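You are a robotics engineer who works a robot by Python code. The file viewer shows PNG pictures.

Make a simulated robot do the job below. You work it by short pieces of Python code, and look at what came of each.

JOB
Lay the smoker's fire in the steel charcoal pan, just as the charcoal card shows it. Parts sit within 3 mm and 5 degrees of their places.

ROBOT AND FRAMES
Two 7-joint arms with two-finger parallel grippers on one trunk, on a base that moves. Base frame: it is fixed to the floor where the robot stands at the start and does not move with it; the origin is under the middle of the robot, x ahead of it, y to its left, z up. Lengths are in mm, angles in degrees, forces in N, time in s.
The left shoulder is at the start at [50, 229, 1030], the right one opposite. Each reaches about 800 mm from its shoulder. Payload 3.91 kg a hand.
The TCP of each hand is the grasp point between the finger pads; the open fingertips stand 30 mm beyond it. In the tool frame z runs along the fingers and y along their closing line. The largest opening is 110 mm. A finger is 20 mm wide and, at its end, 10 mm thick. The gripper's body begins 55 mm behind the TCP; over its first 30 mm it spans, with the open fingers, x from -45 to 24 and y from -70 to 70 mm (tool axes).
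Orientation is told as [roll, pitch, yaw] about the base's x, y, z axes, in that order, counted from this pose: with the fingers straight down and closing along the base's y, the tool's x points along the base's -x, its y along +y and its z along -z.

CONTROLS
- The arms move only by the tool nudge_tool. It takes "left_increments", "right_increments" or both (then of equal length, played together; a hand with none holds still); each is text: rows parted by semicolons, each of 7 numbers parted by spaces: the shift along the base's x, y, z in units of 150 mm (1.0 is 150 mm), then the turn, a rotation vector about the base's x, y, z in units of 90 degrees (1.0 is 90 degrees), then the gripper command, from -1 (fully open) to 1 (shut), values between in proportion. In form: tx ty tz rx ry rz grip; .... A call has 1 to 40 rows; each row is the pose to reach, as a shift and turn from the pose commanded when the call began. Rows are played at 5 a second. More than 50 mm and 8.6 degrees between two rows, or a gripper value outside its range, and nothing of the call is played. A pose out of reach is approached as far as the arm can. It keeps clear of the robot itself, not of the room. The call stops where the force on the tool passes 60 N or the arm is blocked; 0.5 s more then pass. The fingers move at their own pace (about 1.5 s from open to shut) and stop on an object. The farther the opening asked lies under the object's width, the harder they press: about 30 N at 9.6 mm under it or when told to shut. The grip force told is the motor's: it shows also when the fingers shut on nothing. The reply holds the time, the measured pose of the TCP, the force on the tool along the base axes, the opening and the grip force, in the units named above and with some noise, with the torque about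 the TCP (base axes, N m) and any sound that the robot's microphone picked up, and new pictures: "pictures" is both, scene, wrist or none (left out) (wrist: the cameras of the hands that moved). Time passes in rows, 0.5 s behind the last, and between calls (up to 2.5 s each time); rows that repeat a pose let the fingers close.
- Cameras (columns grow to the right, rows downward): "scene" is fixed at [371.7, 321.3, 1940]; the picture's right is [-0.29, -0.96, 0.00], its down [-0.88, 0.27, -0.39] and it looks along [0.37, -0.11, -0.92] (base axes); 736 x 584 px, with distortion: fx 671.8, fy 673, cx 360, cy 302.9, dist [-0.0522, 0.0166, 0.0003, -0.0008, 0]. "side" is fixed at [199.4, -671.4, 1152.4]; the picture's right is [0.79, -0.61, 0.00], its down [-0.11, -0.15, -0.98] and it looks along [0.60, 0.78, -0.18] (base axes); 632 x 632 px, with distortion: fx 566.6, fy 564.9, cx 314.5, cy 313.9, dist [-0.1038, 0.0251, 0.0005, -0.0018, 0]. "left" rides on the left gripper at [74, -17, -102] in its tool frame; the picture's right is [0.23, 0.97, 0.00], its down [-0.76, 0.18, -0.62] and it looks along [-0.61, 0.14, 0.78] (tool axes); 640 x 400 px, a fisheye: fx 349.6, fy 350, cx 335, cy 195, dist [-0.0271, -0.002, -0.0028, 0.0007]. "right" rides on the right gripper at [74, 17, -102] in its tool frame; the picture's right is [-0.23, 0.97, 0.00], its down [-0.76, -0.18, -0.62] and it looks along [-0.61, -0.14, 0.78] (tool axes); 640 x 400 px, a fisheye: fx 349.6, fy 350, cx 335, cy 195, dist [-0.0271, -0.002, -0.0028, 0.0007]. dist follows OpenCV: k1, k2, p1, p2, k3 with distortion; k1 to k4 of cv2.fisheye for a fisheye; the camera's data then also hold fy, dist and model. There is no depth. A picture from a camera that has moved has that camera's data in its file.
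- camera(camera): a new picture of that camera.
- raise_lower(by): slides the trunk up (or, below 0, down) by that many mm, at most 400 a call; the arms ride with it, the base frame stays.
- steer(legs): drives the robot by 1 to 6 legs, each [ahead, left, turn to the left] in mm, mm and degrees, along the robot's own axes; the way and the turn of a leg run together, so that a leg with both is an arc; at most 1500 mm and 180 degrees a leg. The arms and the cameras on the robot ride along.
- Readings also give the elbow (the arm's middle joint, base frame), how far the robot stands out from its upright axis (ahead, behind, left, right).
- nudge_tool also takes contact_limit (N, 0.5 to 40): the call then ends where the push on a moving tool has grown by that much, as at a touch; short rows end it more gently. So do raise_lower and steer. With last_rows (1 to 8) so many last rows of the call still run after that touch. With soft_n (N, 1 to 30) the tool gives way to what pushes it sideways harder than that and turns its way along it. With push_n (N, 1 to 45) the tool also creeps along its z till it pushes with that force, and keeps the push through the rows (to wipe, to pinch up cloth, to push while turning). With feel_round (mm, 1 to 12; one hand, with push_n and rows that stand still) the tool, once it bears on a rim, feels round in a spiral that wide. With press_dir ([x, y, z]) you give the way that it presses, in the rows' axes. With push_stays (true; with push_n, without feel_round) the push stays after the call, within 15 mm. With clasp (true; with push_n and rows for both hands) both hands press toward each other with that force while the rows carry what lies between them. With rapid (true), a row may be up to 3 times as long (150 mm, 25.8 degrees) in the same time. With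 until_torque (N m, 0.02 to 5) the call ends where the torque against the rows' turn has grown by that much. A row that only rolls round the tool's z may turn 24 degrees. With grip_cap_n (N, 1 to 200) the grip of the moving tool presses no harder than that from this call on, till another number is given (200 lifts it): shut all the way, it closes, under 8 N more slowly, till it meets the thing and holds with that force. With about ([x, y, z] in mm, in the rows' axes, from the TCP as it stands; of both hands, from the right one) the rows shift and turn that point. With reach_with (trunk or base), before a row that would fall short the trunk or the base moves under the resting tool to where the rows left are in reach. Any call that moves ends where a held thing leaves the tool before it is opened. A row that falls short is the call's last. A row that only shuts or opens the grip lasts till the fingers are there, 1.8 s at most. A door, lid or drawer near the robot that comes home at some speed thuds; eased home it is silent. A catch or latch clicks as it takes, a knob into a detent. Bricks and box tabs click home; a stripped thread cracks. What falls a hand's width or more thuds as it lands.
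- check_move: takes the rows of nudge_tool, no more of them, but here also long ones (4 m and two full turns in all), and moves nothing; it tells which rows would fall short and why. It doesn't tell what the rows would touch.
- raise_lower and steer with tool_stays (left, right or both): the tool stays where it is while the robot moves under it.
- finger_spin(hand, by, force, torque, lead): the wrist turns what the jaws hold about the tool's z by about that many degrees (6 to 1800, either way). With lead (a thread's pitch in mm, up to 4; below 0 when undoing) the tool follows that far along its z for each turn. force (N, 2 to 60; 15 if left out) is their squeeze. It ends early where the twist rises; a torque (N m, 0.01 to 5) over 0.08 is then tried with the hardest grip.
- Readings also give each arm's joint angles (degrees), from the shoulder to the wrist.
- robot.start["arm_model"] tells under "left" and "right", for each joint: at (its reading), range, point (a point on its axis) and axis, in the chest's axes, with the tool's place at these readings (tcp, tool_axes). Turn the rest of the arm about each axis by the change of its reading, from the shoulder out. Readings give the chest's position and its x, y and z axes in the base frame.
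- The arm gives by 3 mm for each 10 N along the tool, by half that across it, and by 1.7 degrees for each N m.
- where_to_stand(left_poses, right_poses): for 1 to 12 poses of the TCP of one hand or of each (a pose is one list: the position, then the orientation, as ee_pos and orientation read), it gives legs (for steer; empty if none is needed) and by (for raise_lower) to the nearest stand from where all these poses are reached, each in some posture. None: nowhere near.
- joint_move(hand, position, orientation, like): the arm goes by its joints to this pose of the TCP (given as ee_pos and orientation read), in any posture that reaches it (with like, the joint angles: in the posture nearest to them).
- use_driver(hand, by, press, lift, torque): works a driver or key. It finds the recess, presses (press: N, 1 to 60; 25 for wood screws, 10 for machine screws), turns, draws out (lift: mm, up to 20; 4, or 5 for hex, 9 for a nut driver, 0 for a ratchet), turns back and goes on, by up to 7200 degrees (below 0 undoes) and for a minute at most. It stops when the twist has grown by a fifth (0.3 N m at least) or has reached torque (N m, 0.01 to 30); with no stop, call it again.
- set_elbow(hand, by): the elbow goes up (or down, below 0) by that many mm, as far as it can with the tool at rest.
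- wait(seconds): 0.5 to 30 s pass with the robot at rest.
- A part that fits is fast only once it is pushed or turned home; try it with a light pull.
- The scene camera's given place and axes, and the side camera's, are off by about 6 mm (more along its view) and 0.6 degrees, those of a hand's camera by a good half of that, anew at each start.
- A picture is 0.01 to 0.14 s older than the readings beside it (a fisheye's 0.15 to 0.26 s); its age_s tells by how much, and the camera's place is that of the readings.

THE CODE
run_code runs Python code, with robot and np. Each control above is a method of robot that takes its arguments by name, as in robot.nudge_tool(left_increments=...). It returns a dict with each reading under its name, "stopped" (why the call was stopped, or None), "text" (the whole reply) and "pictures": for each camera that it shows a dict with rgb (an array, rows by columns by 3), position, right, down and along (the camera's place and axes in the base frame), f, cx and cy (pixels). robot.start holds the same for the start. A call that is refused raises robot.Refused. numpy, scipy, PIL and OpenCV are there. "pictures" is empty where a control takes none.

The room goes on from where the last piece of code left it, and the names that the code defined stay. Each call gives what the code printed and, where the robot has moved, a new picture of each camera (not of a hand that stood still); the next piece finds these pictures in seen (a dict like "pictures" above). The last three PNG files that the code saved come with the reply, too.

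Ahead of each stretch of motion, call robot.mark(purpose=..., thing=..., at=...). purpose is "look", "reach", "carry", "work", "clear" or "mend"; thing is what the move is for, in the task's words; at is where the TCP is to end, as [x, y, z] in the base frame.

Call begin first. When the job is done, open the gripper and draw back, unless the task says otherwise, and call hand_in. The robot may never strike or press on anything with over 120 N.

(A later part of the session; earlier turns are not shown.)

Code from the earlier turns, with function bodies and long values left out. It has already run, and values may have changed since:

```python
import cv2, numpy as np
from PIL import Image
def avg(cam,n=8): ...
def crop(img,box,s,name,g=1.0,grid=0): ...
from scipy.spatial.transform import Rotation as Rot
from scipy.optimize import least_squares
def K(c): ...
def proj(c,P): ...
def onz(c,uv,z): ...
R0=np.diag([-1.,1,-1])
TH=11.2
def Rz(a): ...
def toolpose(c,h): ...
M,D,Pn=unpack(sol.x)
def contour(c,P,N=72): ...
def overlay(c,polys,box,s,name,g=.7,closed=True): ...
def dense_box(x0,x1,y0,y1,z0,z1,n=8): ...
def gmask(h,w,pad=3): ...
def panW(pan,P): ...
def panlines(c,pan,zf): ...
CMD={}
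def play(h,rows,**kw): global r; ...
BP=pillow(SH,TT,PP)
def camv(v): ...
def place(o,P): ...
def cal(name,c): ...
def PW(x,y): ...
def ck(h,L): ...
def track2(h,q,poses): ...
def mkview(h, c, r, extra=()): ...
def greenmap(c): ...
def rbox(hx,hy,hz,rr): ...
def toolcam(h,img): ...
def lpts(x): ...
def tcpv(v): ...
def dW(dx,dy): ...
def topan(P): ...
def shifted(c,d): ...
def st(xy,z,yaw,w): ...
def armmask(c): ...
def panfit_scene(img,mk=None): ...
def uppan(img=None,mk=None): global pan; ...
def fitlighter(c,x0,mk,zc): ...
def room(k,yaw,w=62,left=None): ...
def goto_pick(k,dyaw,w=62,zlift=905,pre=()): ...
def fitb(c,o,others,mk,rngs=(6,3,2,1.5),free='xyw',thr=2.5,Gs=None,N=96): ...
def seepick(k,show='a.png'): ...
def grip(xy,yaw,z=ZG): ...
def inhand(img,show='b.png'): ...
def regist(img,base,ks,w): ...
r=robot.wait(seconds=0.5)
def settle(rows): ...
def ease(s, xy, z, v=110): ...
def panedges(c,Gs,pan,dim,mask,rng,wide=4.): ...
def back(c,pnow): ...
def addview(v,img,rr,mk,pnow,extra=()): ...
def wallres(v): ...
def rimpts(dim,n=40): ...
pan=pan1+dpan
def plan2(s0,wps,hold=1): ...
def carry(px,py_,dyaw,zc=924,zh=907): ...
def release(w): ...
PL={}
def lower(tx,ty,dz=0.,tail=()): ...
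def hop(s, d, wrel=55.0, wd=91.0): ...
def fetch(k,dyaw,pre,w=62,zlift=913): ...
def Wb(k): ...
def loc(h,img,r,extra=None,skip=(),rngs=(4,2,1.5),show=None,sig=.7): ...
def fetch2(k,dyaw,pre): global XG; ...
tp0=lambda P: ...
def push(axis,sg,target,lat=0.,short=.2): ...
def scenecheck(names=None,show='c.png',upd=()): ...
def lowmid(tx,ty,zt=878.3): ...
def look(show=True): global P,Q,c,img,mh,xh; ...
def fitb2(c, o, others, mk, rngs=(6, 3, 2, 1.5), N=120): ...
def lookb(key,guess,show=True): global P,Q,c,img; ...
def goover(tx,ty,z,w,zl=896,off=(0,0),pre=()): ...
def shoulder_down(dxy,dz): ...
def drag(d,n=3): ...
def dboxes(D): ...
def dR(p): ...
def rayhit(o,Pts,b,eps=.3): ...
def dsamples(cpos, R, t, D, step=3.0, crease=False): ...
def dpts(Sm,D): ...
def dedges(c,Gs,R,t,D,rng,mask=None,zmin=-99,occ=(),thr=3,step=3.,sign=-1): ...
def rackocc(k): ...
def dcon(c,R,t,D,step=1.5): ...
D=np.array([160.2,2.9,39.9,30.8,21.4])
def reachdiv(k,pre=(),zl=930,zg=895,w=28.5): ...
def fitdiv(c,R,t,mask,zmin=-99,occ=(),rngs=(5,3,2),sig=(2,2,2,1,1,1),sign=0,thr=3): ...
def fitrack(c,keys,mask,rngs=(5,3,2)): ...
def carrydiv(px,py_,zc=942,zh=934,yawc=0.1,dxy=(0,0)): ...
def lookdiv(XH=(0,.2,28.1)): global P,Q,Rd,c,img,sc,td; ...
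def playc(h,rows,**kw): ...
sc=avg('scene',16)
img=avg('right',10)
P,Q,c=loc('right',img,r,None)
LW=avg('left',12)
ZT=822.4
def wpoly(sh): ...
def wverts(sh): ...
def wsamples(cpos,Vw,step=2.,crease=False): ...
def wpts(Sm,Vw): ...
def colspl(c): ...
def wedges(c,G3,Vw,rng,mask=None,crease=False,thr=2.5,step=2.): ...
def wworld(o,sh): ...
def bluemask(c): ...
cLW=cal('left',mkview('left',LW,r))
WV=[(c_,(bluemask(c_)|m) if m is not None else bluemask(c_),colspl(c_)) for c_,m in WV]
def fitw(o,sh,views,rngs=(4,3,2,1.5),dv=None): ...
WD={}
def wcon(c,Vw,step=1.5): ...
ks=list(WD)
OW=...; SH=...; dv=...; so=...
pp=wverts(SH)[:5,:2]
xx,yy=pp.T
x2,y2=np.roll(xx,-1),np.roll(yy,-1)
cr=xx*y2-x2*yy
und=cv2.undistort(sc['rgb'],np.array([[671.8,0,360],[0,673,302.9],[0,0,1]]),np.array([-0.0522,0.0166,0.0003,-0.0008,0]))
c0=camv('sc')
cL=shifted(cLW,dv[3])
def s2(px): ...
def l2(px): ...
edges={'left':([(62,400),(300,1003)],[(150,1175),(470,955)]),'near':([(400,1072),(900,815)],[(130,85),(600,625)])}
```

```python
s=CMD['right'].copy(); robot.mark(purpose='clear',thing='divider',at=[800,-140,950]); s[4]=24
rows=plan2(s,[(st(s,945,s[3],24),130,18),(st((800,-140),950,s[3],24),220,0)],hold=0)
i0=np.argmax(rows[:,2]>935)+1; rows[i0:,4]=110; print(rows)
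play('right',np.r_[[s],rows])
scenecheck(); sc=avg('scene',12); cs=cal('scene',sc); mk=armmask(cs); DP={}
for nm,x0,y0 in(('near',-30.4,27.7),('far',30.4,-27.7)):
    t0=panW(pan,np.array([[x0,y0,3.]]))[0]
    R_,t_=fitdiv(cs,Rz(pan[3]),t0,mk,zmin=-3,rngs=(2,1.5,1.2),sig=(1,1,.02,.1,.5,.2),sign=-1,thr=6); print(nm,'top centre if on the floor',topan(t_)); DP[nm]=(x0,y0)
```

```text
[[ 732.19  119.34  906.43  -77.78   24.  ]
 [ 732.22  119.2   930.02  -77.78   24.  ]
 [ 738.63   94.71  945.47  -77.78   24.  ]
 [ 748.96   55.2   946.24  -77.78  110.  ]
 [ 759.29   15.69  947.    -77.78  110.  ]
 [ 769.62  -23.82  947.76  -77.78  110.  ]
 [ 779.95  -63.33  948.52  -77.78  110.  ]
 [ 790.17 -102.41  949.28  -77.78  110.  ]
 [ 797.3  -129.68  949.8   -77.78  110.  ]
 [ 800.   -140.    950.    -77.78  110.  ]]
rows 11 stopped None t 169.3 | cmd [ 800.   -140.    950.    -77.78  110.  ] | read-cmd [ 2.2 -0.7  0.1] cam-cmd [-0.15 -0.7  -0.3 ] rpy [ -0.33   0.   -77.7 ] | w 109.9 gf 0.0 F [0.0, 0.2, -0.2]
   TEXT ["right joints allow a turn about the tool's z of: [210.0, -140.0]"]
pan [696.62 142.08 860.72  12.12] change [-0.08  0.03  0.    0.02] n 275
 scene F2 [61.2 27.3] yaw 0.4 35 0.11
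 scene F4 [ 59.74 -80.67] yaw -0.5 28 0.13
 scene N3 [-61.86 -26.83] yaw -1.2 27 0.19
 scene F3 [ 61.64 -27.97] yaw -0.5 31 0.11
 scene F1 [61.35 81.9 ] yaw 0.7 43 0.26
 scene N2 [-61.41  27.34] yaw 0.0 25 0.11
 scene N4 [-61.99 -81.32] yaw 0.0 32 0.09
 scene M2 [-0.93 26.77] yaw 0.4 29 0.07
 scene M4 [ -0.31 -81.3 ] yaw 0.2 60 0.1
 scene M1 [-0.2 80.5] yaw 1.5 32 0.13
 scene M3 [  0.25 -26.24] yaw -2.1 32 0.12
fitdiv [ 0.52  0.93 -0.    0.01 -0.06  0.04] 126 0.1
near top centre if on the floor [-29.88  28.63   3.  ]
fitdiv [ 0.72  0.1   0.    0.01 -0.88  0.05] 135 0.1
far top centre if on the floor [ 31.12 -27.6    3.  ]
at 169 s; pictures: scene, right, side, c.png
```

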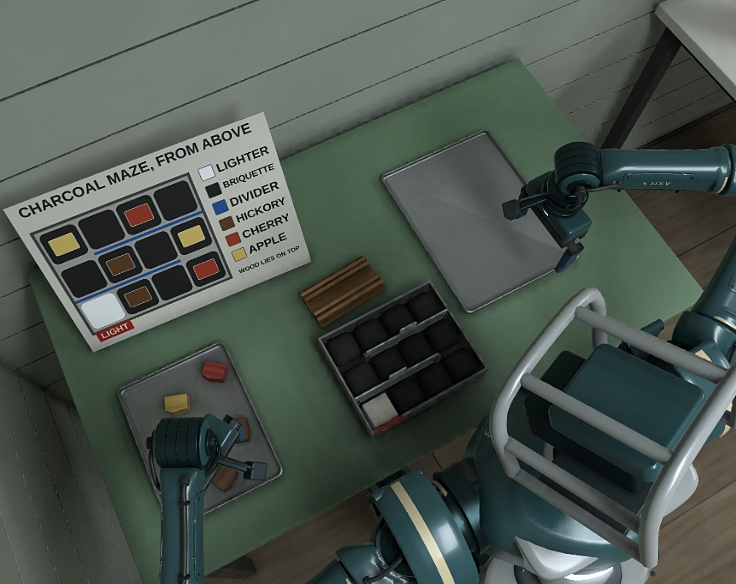

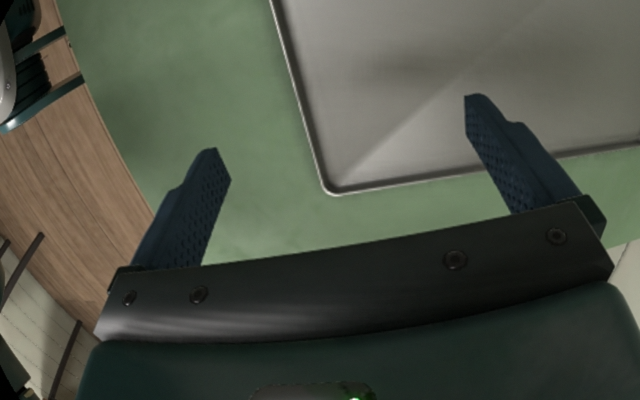

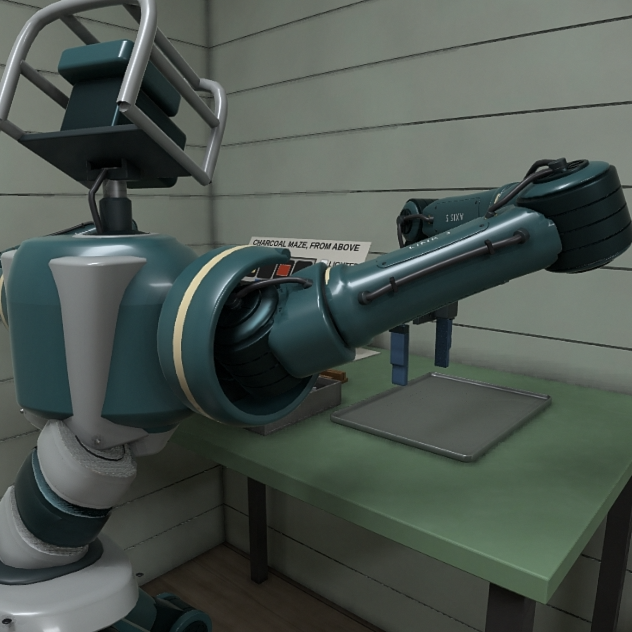

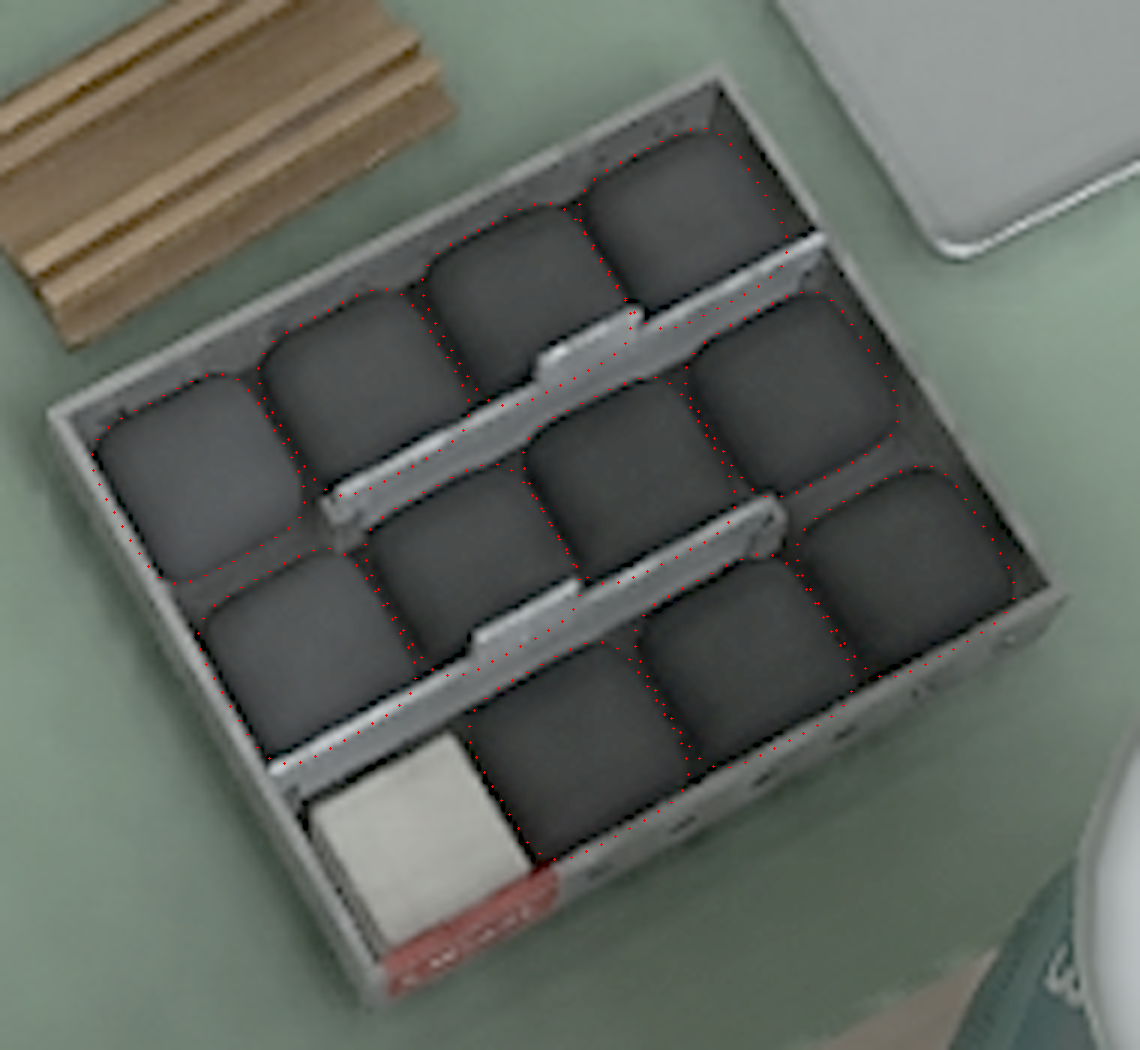

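```python
SH[5]=SH[6]=-.3
TG={'H2':('M2',0,27),'H1':('N2',-61,27),'C1':('F3',61,-27),'C2':('N4',-61,-81),'A1':('M4',0,-81),'A2':('F1',61,81)}
def gyaw(k): return (OW[k][2]+60)%180-60
def gxy(k): return OW[k][:2]+(Rz(OW[k][2])@[-1.5,0,0])[:2]
def seq(keys):
    L=[]
    for k in keys:
        t=PW(*TG[k][1:]); g=gxy(k); y=gyaw(k)
        L+=[st(g,934,y,48),st(g,862,y,48),st(g,934,y,48),st(t,934,pan[3],48),st(t,896,pan[3],48),st(t,934,pan[3],48)]
    return L
print({k:gyaw(k) for k in TG})
ck('left',seq(['H2','H1','C1'])); ck('left',seq(['C2','A1','A2'])[:-1])
```

```text
{'H2': np.float64(43.123384127589986), 'H1': np.float64(83.6226715784963), 'C1': np.float64(-29.983912302286598), 'C2': np.float64(-5.739026354574264), 'A1': np.float64(-8.132706529033385), 'A2': np.float64(-3.6586668046359847)}
every row is in reach
every row is in reach
at 169 s; pictures: scene, side
```

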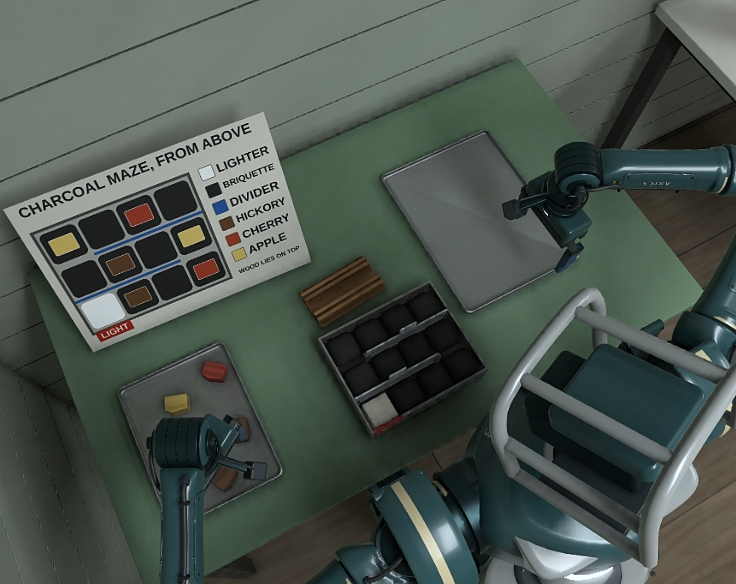

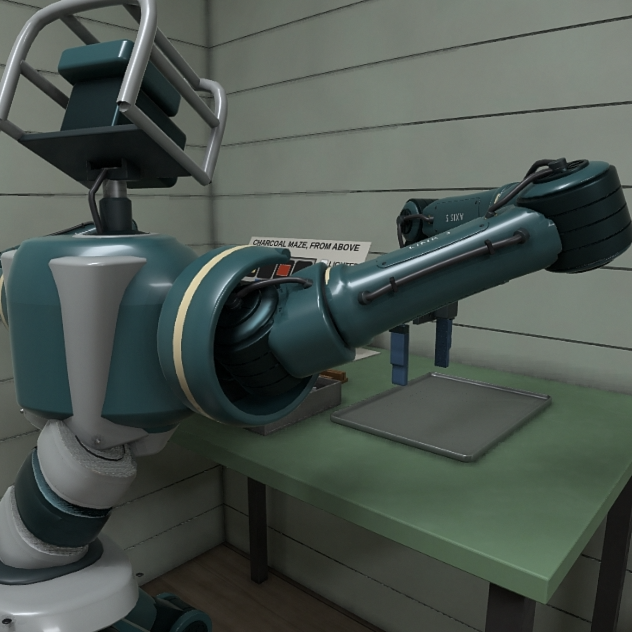

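```python
NAME={'H':'hickory chunk','C':'cherry chunk','A':'apple chunk'}; WPL={}
def fitwood(c,R,t,mask,sig,rngs=(6,4,2.5,1.5),G=None,crease=True):
    G=G or colspl(c); x=np.zeros(6); V0=wverts(SH)
    f=lambda x:(R@Rot.from_rotvec(np.radians(x[3:])).as_matrix(),t+R@x[:3])
    for rng in rngs:
        Rr,tt=f(x); Sm,e,nr=wedges(c,G,V0@Rr.T+tt,rng,mask,crease and rng<3,step=1.2); Pl=wpts(Sm,V0)
        so=least_squares(lambda x:np.r_[np.sum((proj(c,Pl@f(x)[0].T+f(x)[1])-e)*nr,1),x/np.array(sig)],x,loss='soft_l1',f_scale=.5); x=so.x
    return f(x)+(x,len(Sm),round(float(np.median(np.abs(so.fun))),2))
def inhandw(img,R,t,sig=(2,1,.3,.5,.5,2),show='b.png'):
    ct=toolcam('left',img); mk=gmask('left',r['left_grip_width'],1)|cv2.erode(bluemask(ct),np.ones((5,5),np.uint8))
    Rh,th,x,n,e=fitwood(ct,R,t,mk,sig); print('in hand: top centre',th,'change',x,n,e)
    if show: overlay(ct,[wcon(ct,wverts(SH)@Rh.T+th,.8)],(250,60,420,240),5,show,g=.7)
    return Rh,th
def fetchw(k,pre=(),zg=860.5,zl=928,w=48):
    global RH,TH,KH
    pre=np.array(pre).reshape(-1,5); s=pre[-1] if len(pre) else CMD['left']; g=gxy(k); y=gyaw(k); KH=k
    robot.mark(purpose='reach',thing=NAME[k[0]],at=[g[0],g[1],zg])
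    if s[2]<zl-5: wps=[(st(s,zl,s[3],s[4]),140,10),(st(g,zl,y,s[4]),235,25)]
    else: wps=[(st(g,zl-15,y,s[4]),110,3)]
    rows=plan2(s,wps+[(st(g,zg,y,s[4]),110,0)],hold=1)
    i0=np.argmax(rows[:,2]>zl-10)+(1 if s[2]<zl-5 else 0); rows[i0:,4]=w
    play('left',np.r_[pre,rows,[st(g,zg,y,30.5)]])
    if not 33<r['left_grip_width']<38.5: raise RuntimeError('grip width')
    im=avg('left',4); P,Q=toolpose(mkview('left',im,r),'left')
    R=R0.T@Rz(OW[k][2]-y); t=Q.T@(np.r_[OW[k][:2],ZT+SH[7]]-P); t[1]=0; print('expected',t)
    RH,TH=inhandw(im,R,t)
fetchw('H2')
```

```text
rows 7 stopped None t 171.7 | cmd [587.82 479.67 860.5   43.12  30.5 ] | read-cmd [ 0.18 -0.47 -0.8 ] cam-cmd [-0.72 -0.09 -0.37] rpy [-0.14  0.1  43.08] | w 36.9 gf 18.3 F [0.5, 0.0, -0.1]
   TEXT ["left joints allow a turn about the tool's z of: [230.0, -110.0]"]
expected [ 1.1   0.   15.37]
in hand: top centre [ 2.12 -0.16 12.59] change [1.03 0.16 2.78 0.05 0.54 0.28] 99 0.21
at 172 s; pictures: scene, left, side, b.png
```

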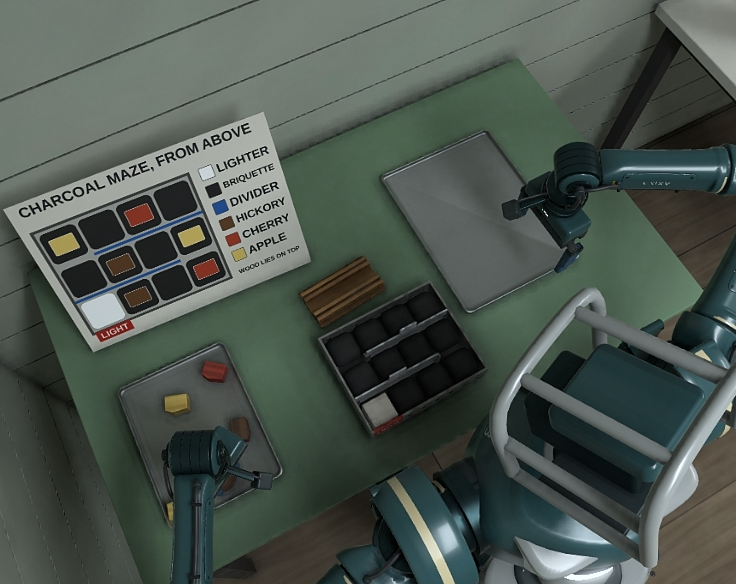

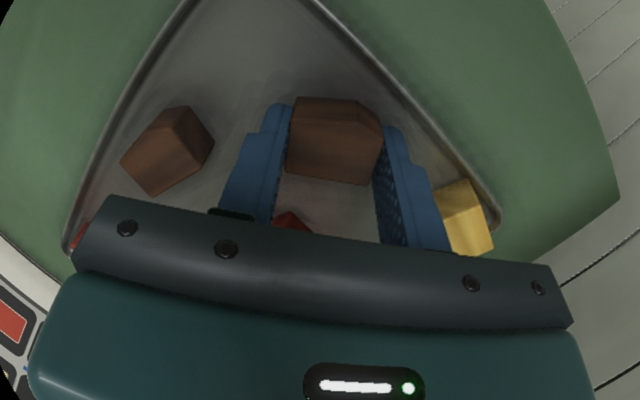

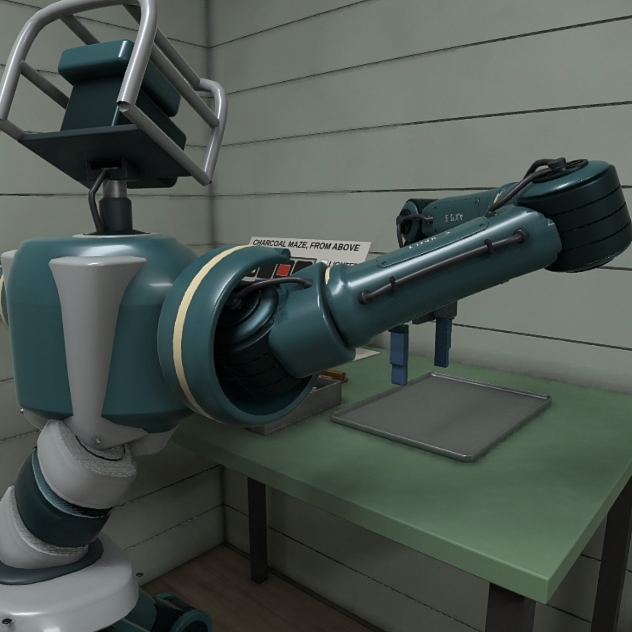

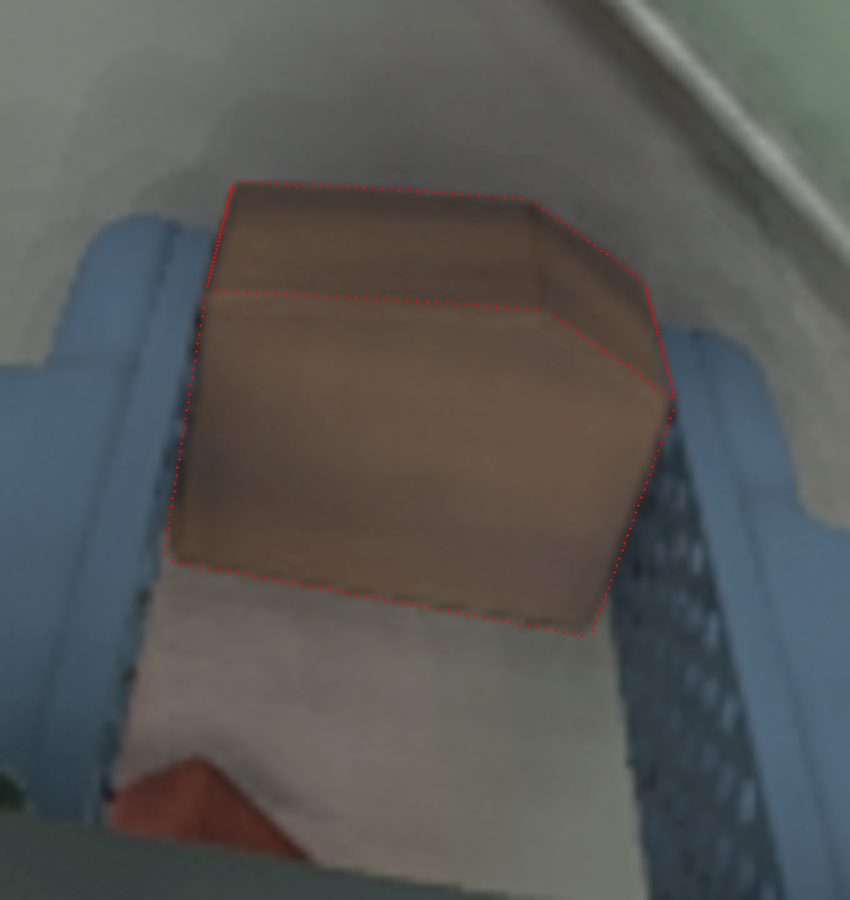

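```python
RW=avg('right',8); LG=avg('left',8)
def fcorners(w): return np.array([[x,sg*w/2,30] for sg in(-1,1) for x in(10,-10)],float)
out=[]
for h,im in(('right',RW),('left',LW)):
    ct=toolcam(h,im); pc=proj(ct,fcorners(109.9)); print(h,pc)
    row=[]
    for sg,p in zip((-1,1),(pc[:2].mean(0),pc[2:].mean(0))):
        x0,y0=(p-30).astype(int); L_=[proj(ct,np.array([[x,sg*54.95,z] for z in np.arange(-10,30.1,1.)])) for x in(10,-10)]+[proj(ct,np.array([[x,sg*54.95,30] for x in np.arange(-10,10.1,1.)]))]
        row.append(overlay(ct,L_,(x0,y0,x0+60,y0+60),10,None,g=.55)); print((x0,y0))
    out.append(np.hstack(row))
Image.fromarray(np.vstack(out)).save('a.png')
```

```text
right [[216.9  145.25]
 [233.01 179.82]
 [461.47  95.08]
 [463.51 135.5 ]]
(np.int64(194), np.int64(132))
(np.int64(432), np.int64(85))
left [[213.05  91.86]
 [210.77 131.53]
 [452.62 141.28]
 [436.87 175.21]]
(np.int64(181), np.int64(81))
(np.int64(414), np.int64(128))
at 172 s; pictures: a.png
```

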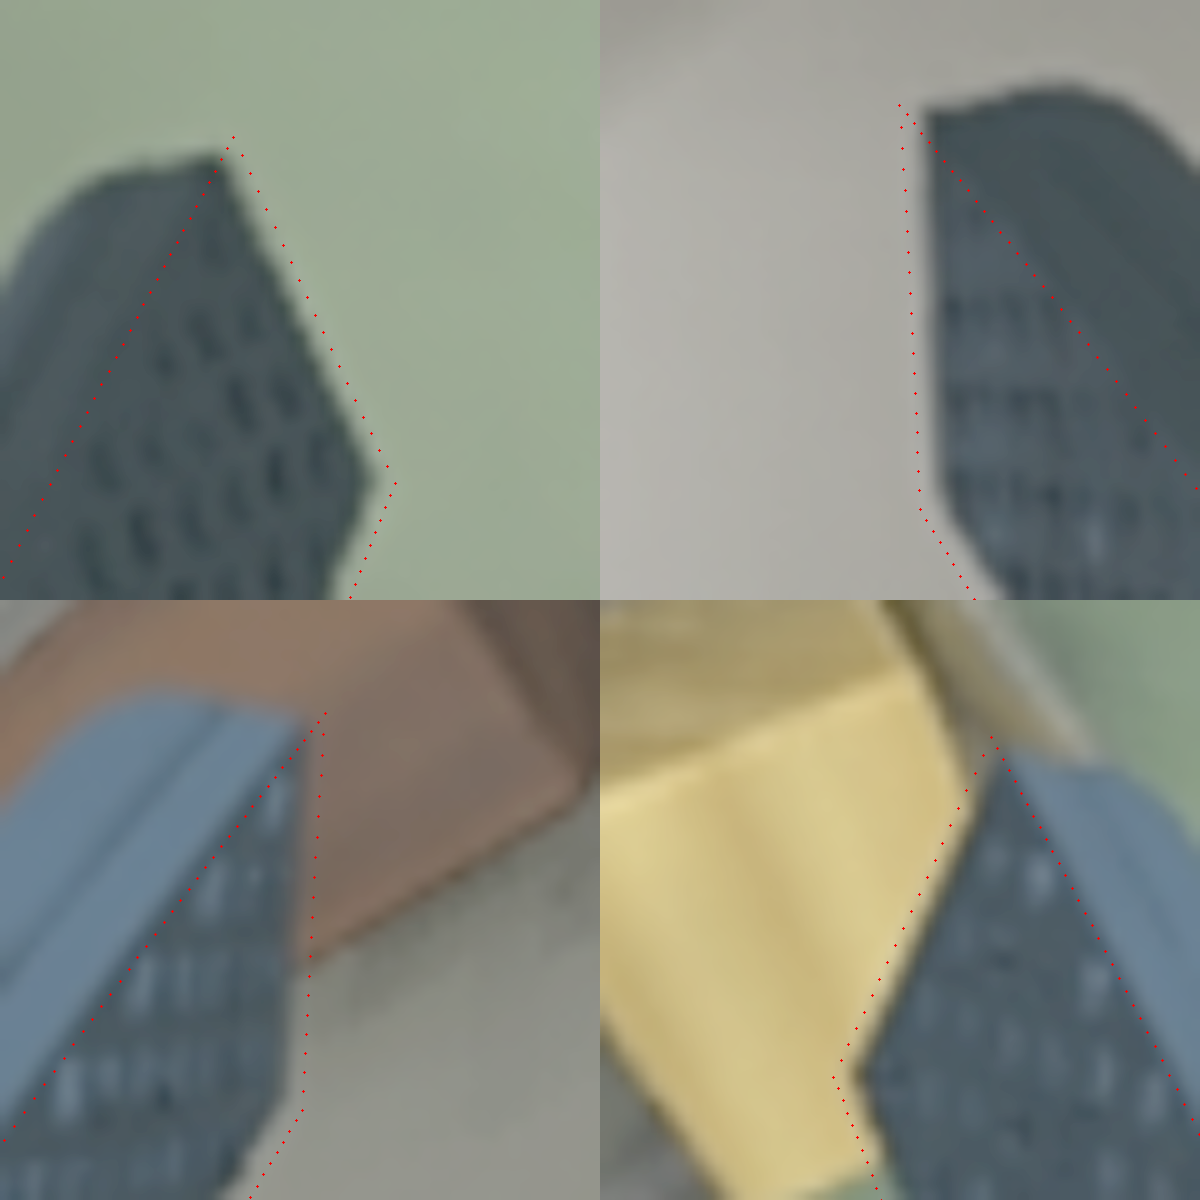

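```python
cLG=cal('left',mkview('left',LG,r)); WV5=WV+[(cLG,gmask('left',36.9,1)|cv2.erode(bluemask(cLG),np.ones((3,3),np.uint8)),colspl(cLG))]
P,Q=toolpose(mkview('left',LG,r),'left'); OW['G']=np.r_[(P+Q@[1.1,0,15])[:2],223.1]; k7=ks+['G']
use={(vi,k) for vi in range(4) for k in ks}|{(4,'G'),(4,'H1')}
dv=np.zeros((5,3)); zt=0.; eb=np.zeros(2)
for rng in(3,2,1.5,1.5):
    E={(vi,k):wedges(shifted(WV5[vi][0],dv[vi]),WV5[vi][2],wworld(OW[k],SH)+[0,0,zt],rng*(.7 if vi==0 else 1),WV5[vi][1],True,step=2 if vi<4 else 1) for vi,k in use}
    def res(x):
        sh=x[:8]; o=x[8:29].reshape(7,3); d=x[29:44].reshape(5,3); out=[]
        for (vi,k),(Sm,e,nr) in E.items():
            if len(Sm): out.append(np.sum((proj(shifted(WV5[vi][0],d[vi]),wpts(Sm,wworld(o[k7.index(k)],sh)+[0,0,x[44]]))-e)*nr,1)+x[45+(vi>0)]*Sm[:,3])
        return np.r_[np.concatenate(out),(d/np.array([.1,.4,.4,.15,.15])[:,None]).ravel(),x[44]/.5]
    so=least_squares(res,np.r_[SH,np.ravel([OW[k] for k in k7]),dv.ravel(),zt,eb],loss='soft_l1',f_scale=.4); x=so.x; SH=x[:8]; OW=dict(zip(k7,x[8:29].reshape(7,3))); dv=x[29:44].reshape(5,3); zt=x[44]; eb=x[45:]
print(SH,zt,eb,np.median(np.abs(so.fun))); print(OW); print(dv)
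overlay(shifted(cLG,dv[4]),[wcon(shifted(cLG,dv[4]),wworld(OW[k],SH)+[0,0,zt],.8) for k in('G','H1')],(110,80,410,210),5,'a.png')
```

```text
[36.81 23.68 25.58 -6.92 29.21 -0.83 -0.46 22.27] 1.9773306584114945 [-0.14 -0.13] 0.20060549216317322
{'H2': array([586.14, 478.3 , 223.51]), 'H1': array([655.3 , 436.68, 264.12]), 'C1': array([765.24, 457.55, 150.35]), 'C2': array([647.38, 525.12, 174.58]), 'A1': array([728.17, 529.77, 172.29]), 'A2': array([559.61, 558.03,  -3.38]), 'G': array([586.73, 478.18, 223.85])}
[[-0.38 -0.02 -0.01]
 [ 0.24 -0.07  0.83]
 [ 0.04  0.22  0.54]
 [ 0.01  0.32 -0.06]
 [ 0.25 -0.03  0.  ]]
at 172 s; pictures: a.png
```

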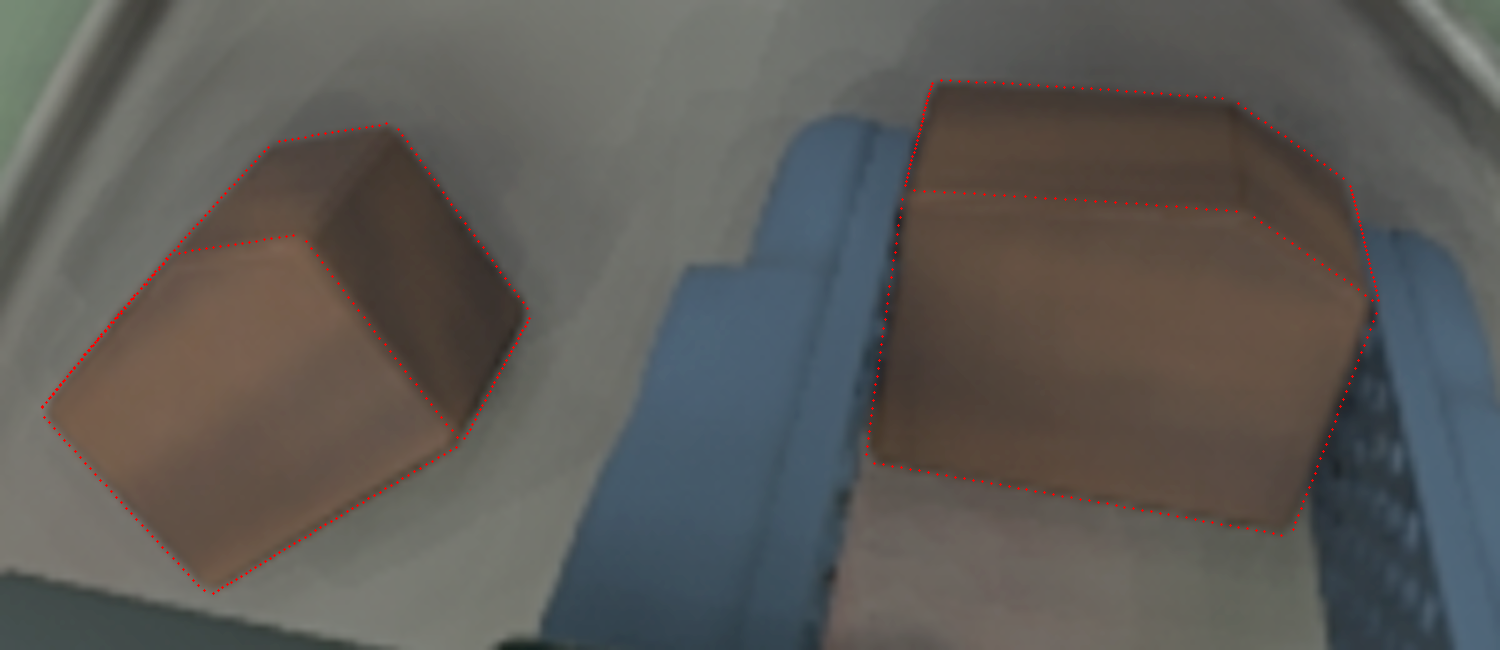

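```python
ZT=824.4; del OW['G']
RH,TH=inhandw(LG,RH,np.array([1.8,0,13.3]),show=None)
AIM=np.array([-.4,0,0])
def divmask(c,m):
    for x0,y0 in DP.values():
        for b in dboxes(D): cv2.fillConvexPoly(m,cv2.convexHull(proj(c,panW(pan,dense_box(*b.T.ravel())+[x0,y0,3])).round().astype(np.int32)),1)
    return m
def wpose(k): v=WPL[k]; return Rz(pan[3]+v[2]),panW(pan,np.array([[v[0],v[1],-3.2+SH[7]]]))[0]
def occmask(c,skip=()):
    m=divmask(c,np.zeros(c['rgb'].shape[:2],np.uint8))
    for k in WPL:
        if k in skip: continue
        R,t=wpose(k); cv2.fillConvexPoly(m,cv2.convexHull(wcon(c,wverts(SH)@R.T+t).round().astype(np.int32)),1)
    return m
def hyaw(): return (np.degrees(np.arctan2((R0@RH)[1,0],(R0@RH)[0,0]))+90)%180-90
def carryw(zc=932,zh=8):
    s=CMD['left']; cell,px,py_=TG[KH]; yaw=pan[3]-hyaw(); off=Rz(yaw)@R0@(TH+RH@AIM); t=PW(px,py_)-off[:2]; zs=857.5+TH[2]+SH[7]
    robot.mark(purpose='carry',thing=NAME[KH[0]],at=[t[0],t[1],zs]); zc=max(zc,zs+39)
    rows=plan2(s,[(st(s,zc,s[3],s[4]),150,25),(st(t,zc,yaw,s[4]),230,12),(st(t,zs+zh+1.5,yaw,s[4]),80,0)],hold=0)
    play('left',np.r_[rows,[st(t,zs+zh,yaw,s[4])]*2])
def lookw(held=True,show=True):
    global img,P,Q,c,RH,TH,BW
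    img=avg('left',6); c0_=cal('left',mkview('left',img,r))
    RH,TH=inhandw(img,RH,TH,sig=(1,.5,.5,.7,.7,1),show=None); ct=toolcam('left',img)
    m=occmask(c0_); cv2.fillConvexPoly(m,cv2.convexHull(wcon(ct,wverts(SH)@RH.T+TH).round().astype(np.int32)),1); m=cv2.dilate(m,np.ones((9,9),np.uint8))
    P,Q,c=loc('left',img,r,m); R=Q@RH; t=P+Q@TH; b=topan(t+R@(AIM+[0,0,-SH[7]])); e=Rot.from_matrix(Rz(pan[3]).T@R).as_euler('xyz',degrees=True)
    BW=np.r_[b,(e[2]+90)%180-90,e[2]]; print('chunk bottom centre in pan',b,'rpy',e)
    if show: overlay(c,panlines(c,pan,-37)[:2]+[contour(c,place(Wb(k),BP))[3] for k in PL]+[wcon(c,wverts(SH)@R.T+t)]+[dcon(c,Rz(pan[3]),panW(pan,np.array([[x0,y0,3.]]))[0],D,3) for x0,y0 in DP.values()],(60,0,600,280),2.7,'a.png',g=.55)
carryw(); lookw()
```

```text
in hand: top centre [ 1.62  0.   13.34] change [-0.18 -0.   -0.04  0.08  0.03  0.25] 98 0.21
rows 14 stopped None t 174.7 | cmd [692.15 168.71 901.1   11.58  30.5 ] | read-cmd [ 0.35  0.19 -0.7 ] cam-cmd [ 0.95 -0.11 -2.54] rpy [-0.06 -0.06 11.68] | w 36.9 gf 18.0 F [-0.6, 0.2, -0.9]
   TEXT ["left joints allow a turn about the tool's z of: [260.0, -80.0]"]
in hand: top centre [ 2.4  -0.1  10.91] change [ 0.76  0.1   2.44  0.21 -0.55 -0.09] 89 0.31
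loc: rim 94 {'N3': 5, 'N2': 19, 'N4': 10, 'M4': 8} shift [-0.04 -0.62  0.9 ] in pan [ 1.7  26.29 39.67] yaw-pan -0.38
chunk bottom centre in pan [-0.22 26.    6.49] rpy [   0.47    0.15 -179.93]
at 175 s; pictures: scene, left, side, a.png
```

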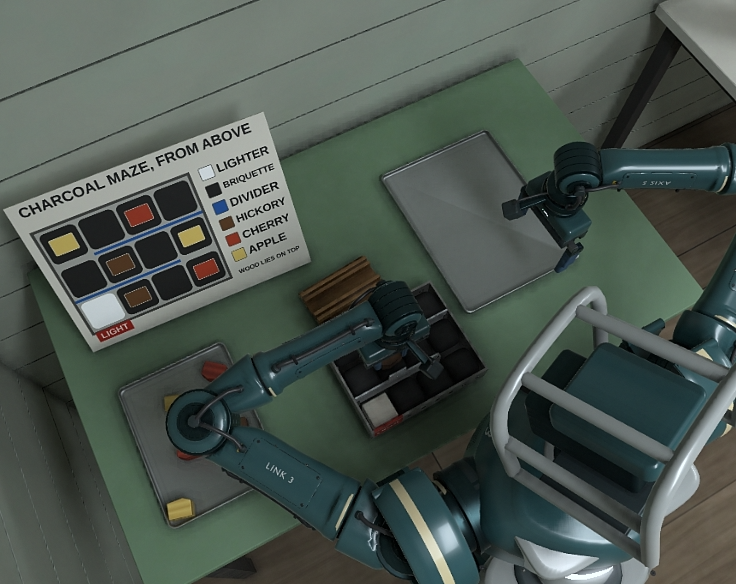

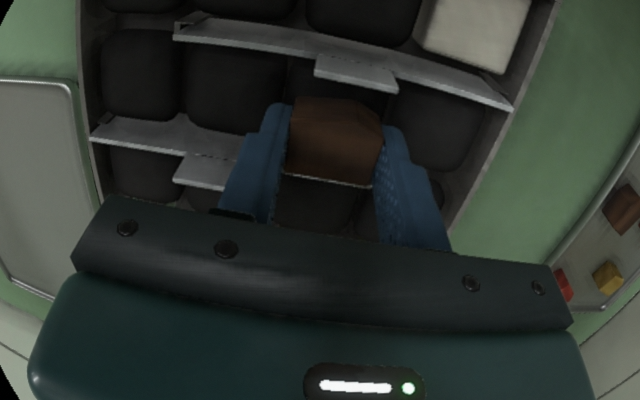

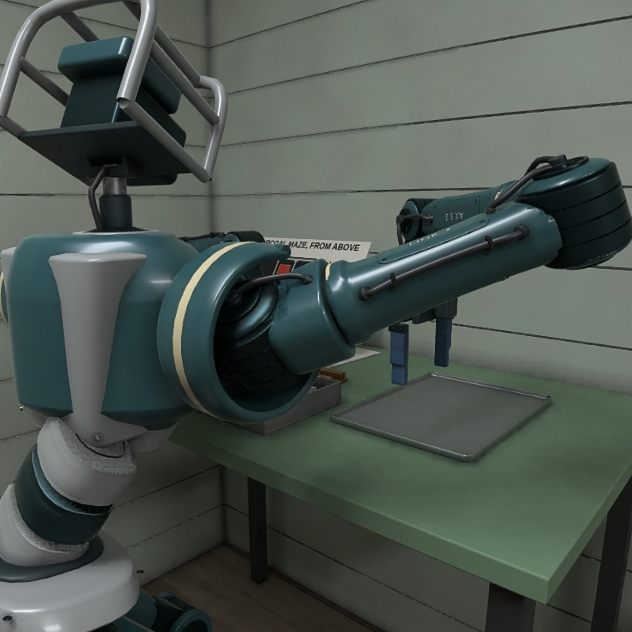

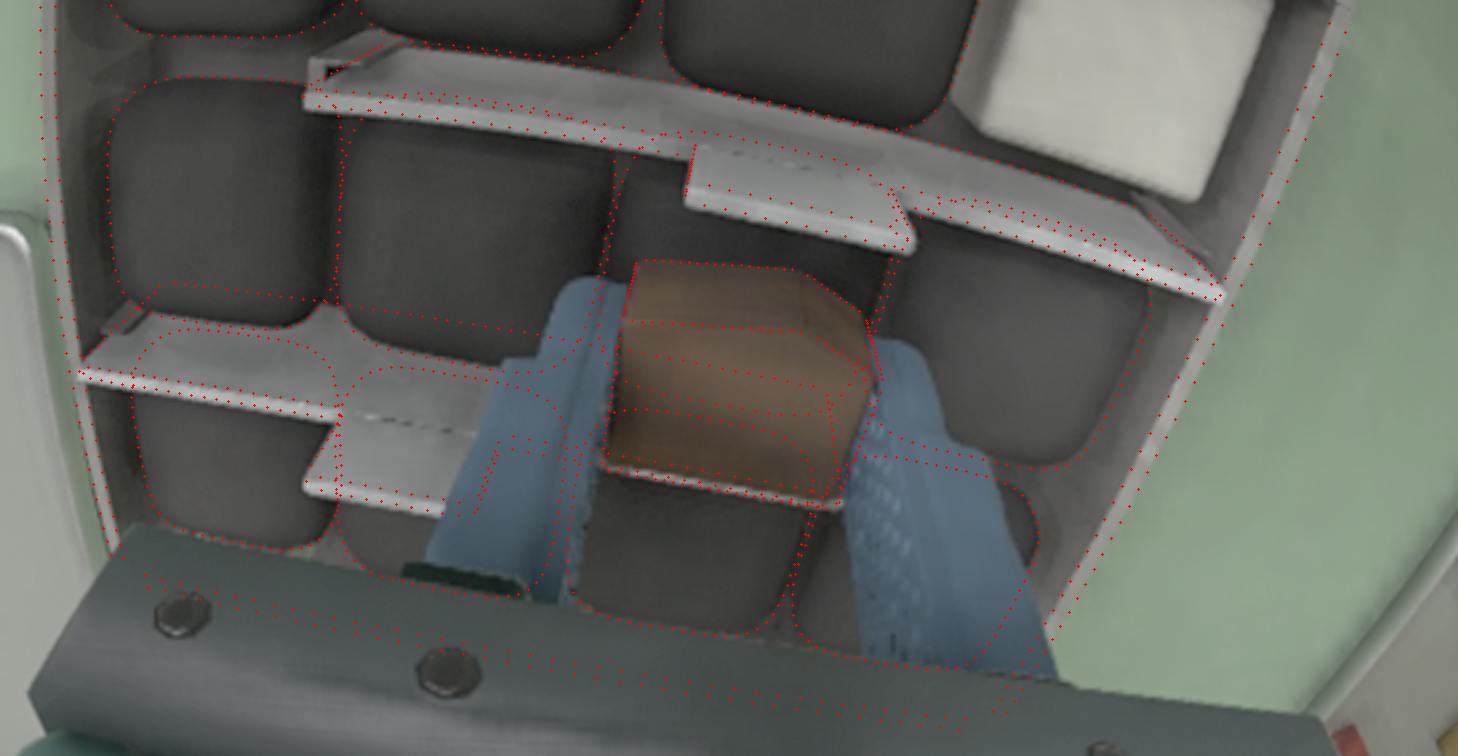

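```python
RH,TH=inhandw(LG,R0.T@Rz(180),np.array([1.7,0,13.3]),show=None)
def lookw(show=True):
    global img,P,Q,c,BW
    img=avg('left',6); c0_=cal('left',mkview('left',img,r))
    inhandw(img,RH,TH,sig=(1,.5,.02,.1,.1,1),show=None); ct=toolcam('left',img)
    m=occmask(c0_); cv2.fillConvexPoly(m,cv2.convexHull(wcon(ct,wverts(SH)@RH.T+TH).round().astype(np.int32)),1); m=cv2.dilate(m,np.ones((9,9),np.uint8))
    P,Q,c=loc('left',img,r,m); R=Q@RH; t=P+Q@TH; b=topan(t+R@(AIM+[0,0,-SH[7]])); e=Rot.from_matrix(Rz(pan[3]).T@R).as_euler('xyz',degrees=True)
    BW=np.r_[b,(e[2]+90)%180-90,e[2]]; print('chunk bottom centre in pan',b,'rpy',e)
    if show: overlay(c,panlines(c,pan,-37)[:2]+[contour(c,place(Wb(k),BP))[3] for k in PL]+[wcon(c,wverts(SH)@R.T+t)]+[dcon(c,Rz(pan[3]),panW(pan,np.array([[x0,y0,3.]]))[0],D,3) for x0,y0 in DP.values()],(60,0,600,280),2.7,'a.png',g=.55)
def setw(press=.5):
    cell,px,py_=TG[KH]; tx=.7*px+.3*PL[cell][0]; ty=.7*py_+.3*PL[cell][1]; s=CMD['left']
    rows=ease(s,s[:2]+dW(tx-BW[0],ty-BW[1]),s[2]-(BW[2]+3.2)-press); play('left',np.r_[rows,rows[-1:],rows[-1:]])
lookw(False); setw(); lookw()
```

```text
in hand: top centre [ 1.6  -0.   13.35] change [-0.1   0.   -0.05  0.11  0.45  0.54] 98 0.21
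in hand: top centre [ 1.58 -0.13 13.35] change [-0.01  0.13  0.    0.   -0.02  0.52] 77 0.38
loc: rim 93 {'N3': 5, 'N2': 19, 'N4': 10, 'M4': 8} shift [-0.04 -0.63  0.91] in pan [ 1.69 26.28 39.68] yaw-pan -0.38
chunk bottom centre in pan [ 0.75 26.16  4.07] rpy [   0.24    0.59 -179.84]
rows 5 stopped None t 175.8 | cmd [690.97 169.21 893.33  11.58  30.5 ] | read-cmd [ 0.43  0.89 -0.53] cam-cmd [ 1.46  1.11 -0.67] rpy [-0.11 -0.07 11.68] | w 36.9 gf 17.8 F [0.9, 1.0, 0.8]
   TEXT ["left joints allow a turn about the tool's z of: [260.0, -80.0]"]
in hand: top centre [ 1.65 -0.18 13.35] change [ 0.05  0.17 -0.   -0.   -0.04  0.14] 88 0.29
loc: rim 90 {'N2': 19, 'N4': 9, 'M4': 6} shift [-0.02 -0.6   0.12] in pan [ 1.17 27.91 32.13] yaw-pan -0.38
chunk bottom centre in pan [ 0.23 27.78 -3.48] rpy [   0.27    0.59 -179.84]
at 176 s; pictures: scene, left, side, a.png
```

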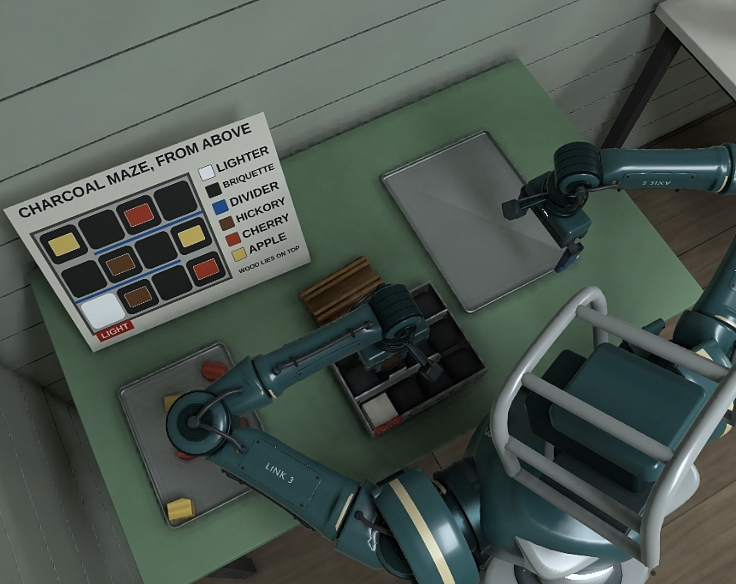

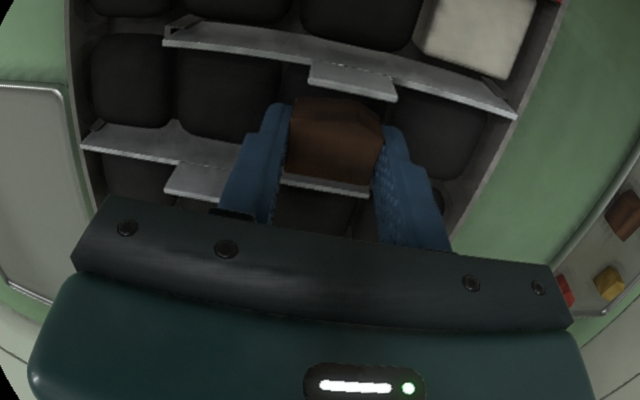

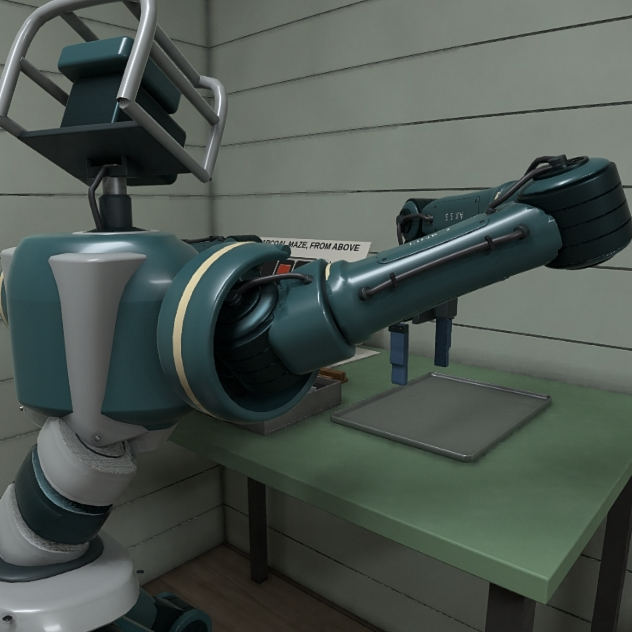

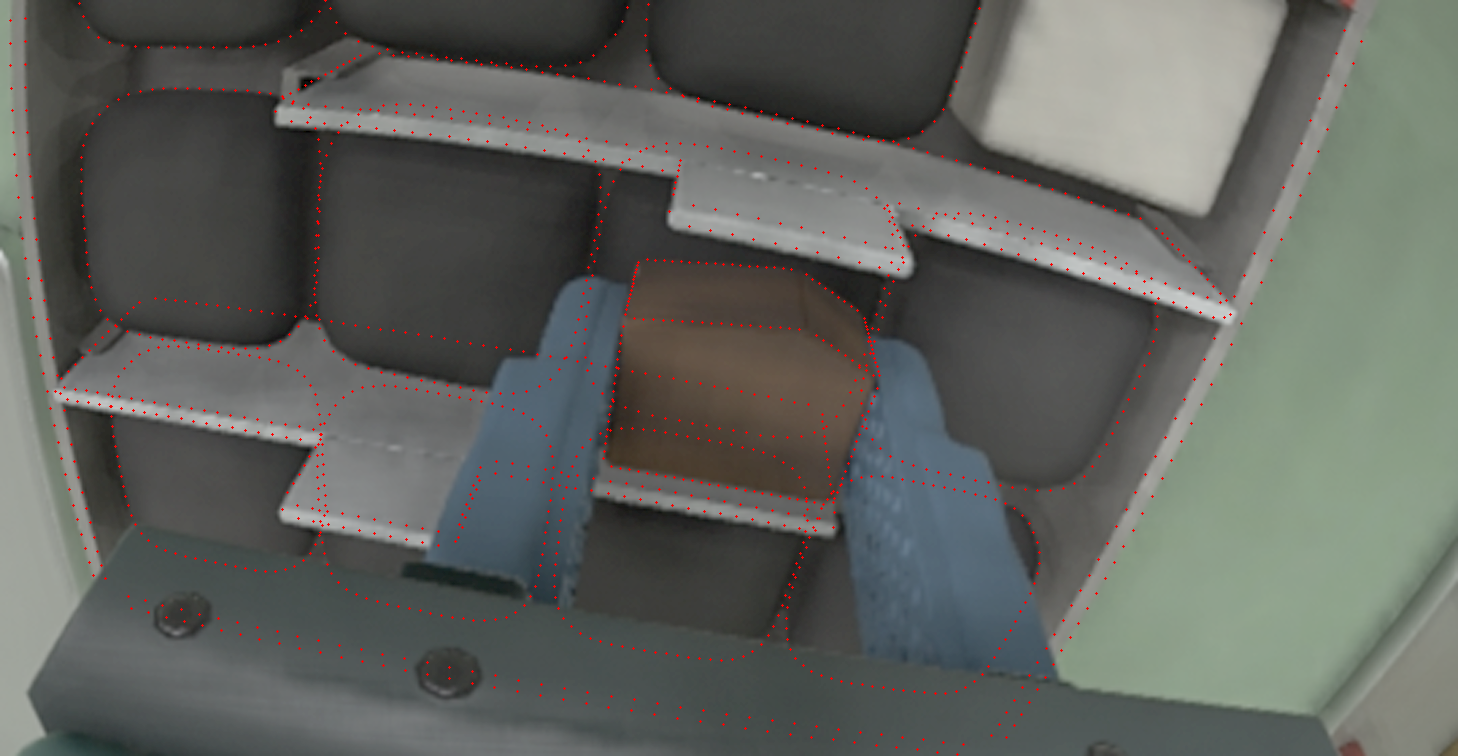

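```python
def letgo(w=48):
    s=CMD['left'].copy(); R=Q@RH; b=topan(P+Q@TH); WPL[KH]=[b[0],b[1],BW[4]]
    robot.mark(purpose='clear',thing=NAME[KH[0]],at=[s[0],s[1],928]); s[4]=w; play('left',[s])
def scenewood(show='c.png'):
    im=avg('scene',10); uppan(im); cs=cal('scene',im); G=colspl(cs); out=[]
    for k in WPL:
        R,t=wpose(k); m=armmask(cs)
        for x0,y0 in DP.values():
            if x0<WPL[k][0]: cv2.fillConvexPoly(m,cv2.convexHull(proj(cs,panW(pan,dense_box(*dboxes(D)[1].T.ravel())+[x0,y0,3])).round().astype(np.int32)),1)
        try:
            R,t,x,n,e=fitwood(cs,R,t,m,(3,3,.02,.1,.1,4),rngs=(2,1.5,1.2),G=G); b=topan(t); yw=np.degrees(np.arctan2(R[1,0],R[0,0]))-pan[3]
            print(' scene',k,TG[k],'at',b[:2],'off',b[:2]-TG[k][1:],'yaw',round((yw+90)%180-90,1),'| wrist said',np.round(WPL[k][:2],1),n,e); out.append(wcon(cs,wverts(SH)@R.T+t,3))
        except Exception as ex: print(k,ex)
    overlay(cs,out,(310,270,500,445),6,show,g=.55)
letgo(); fetchw('H1'); scenewood()
```

```text
rows 1 stopped None t 176.4 | cmd [690.97 169.21 893.33  11.58  48.  ] | read-cmd [ 0.43  0.89 -0.63] cam-cmd [ 1.43  1.11 -0.69] rpy [-0.11 -0.06 11.69] | w 48.3 gf 0.1 F [-0.1, -1.1, 0.3]
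   TEXT ["left joints allow a turn about the tool's z of: [260.0, -80.0]"]
rows 16 stopped None t 180.1 | cmd [655.46 438.18 860.5   84.12  30.5 ] | read-cmd [ 0.74 -0.58  0.1 ] cam-cmd [0.69 0.05 1.38] rpy [-0.37  0.24 84.47] | w 36.9 gf 21.2 F [0.2, 0.2, 0.3]
   TEXT ["left joints allow a turn about the tool's z of: [280.0, -60.0]"]
expected [ 1.24  0.   14.57]
in hand: top centre [ 0.47 -0.09 14.62] change [-0.77  0.09 -0.04 -0.07  0.72  0.53] 101 0.2
pan [696.65 142.09 860.72  12.12] change [0.04 0.01 0.   0.01] n 271
 scene H2 ('M2', 0, 27) at [-0.03 27.71] off [-0.03  0.71] yaw -0.0 | wrist said [-0.4 27.9] 189 0.17
at 180 s; pictures: scene, left, side, b.png, c.png
```

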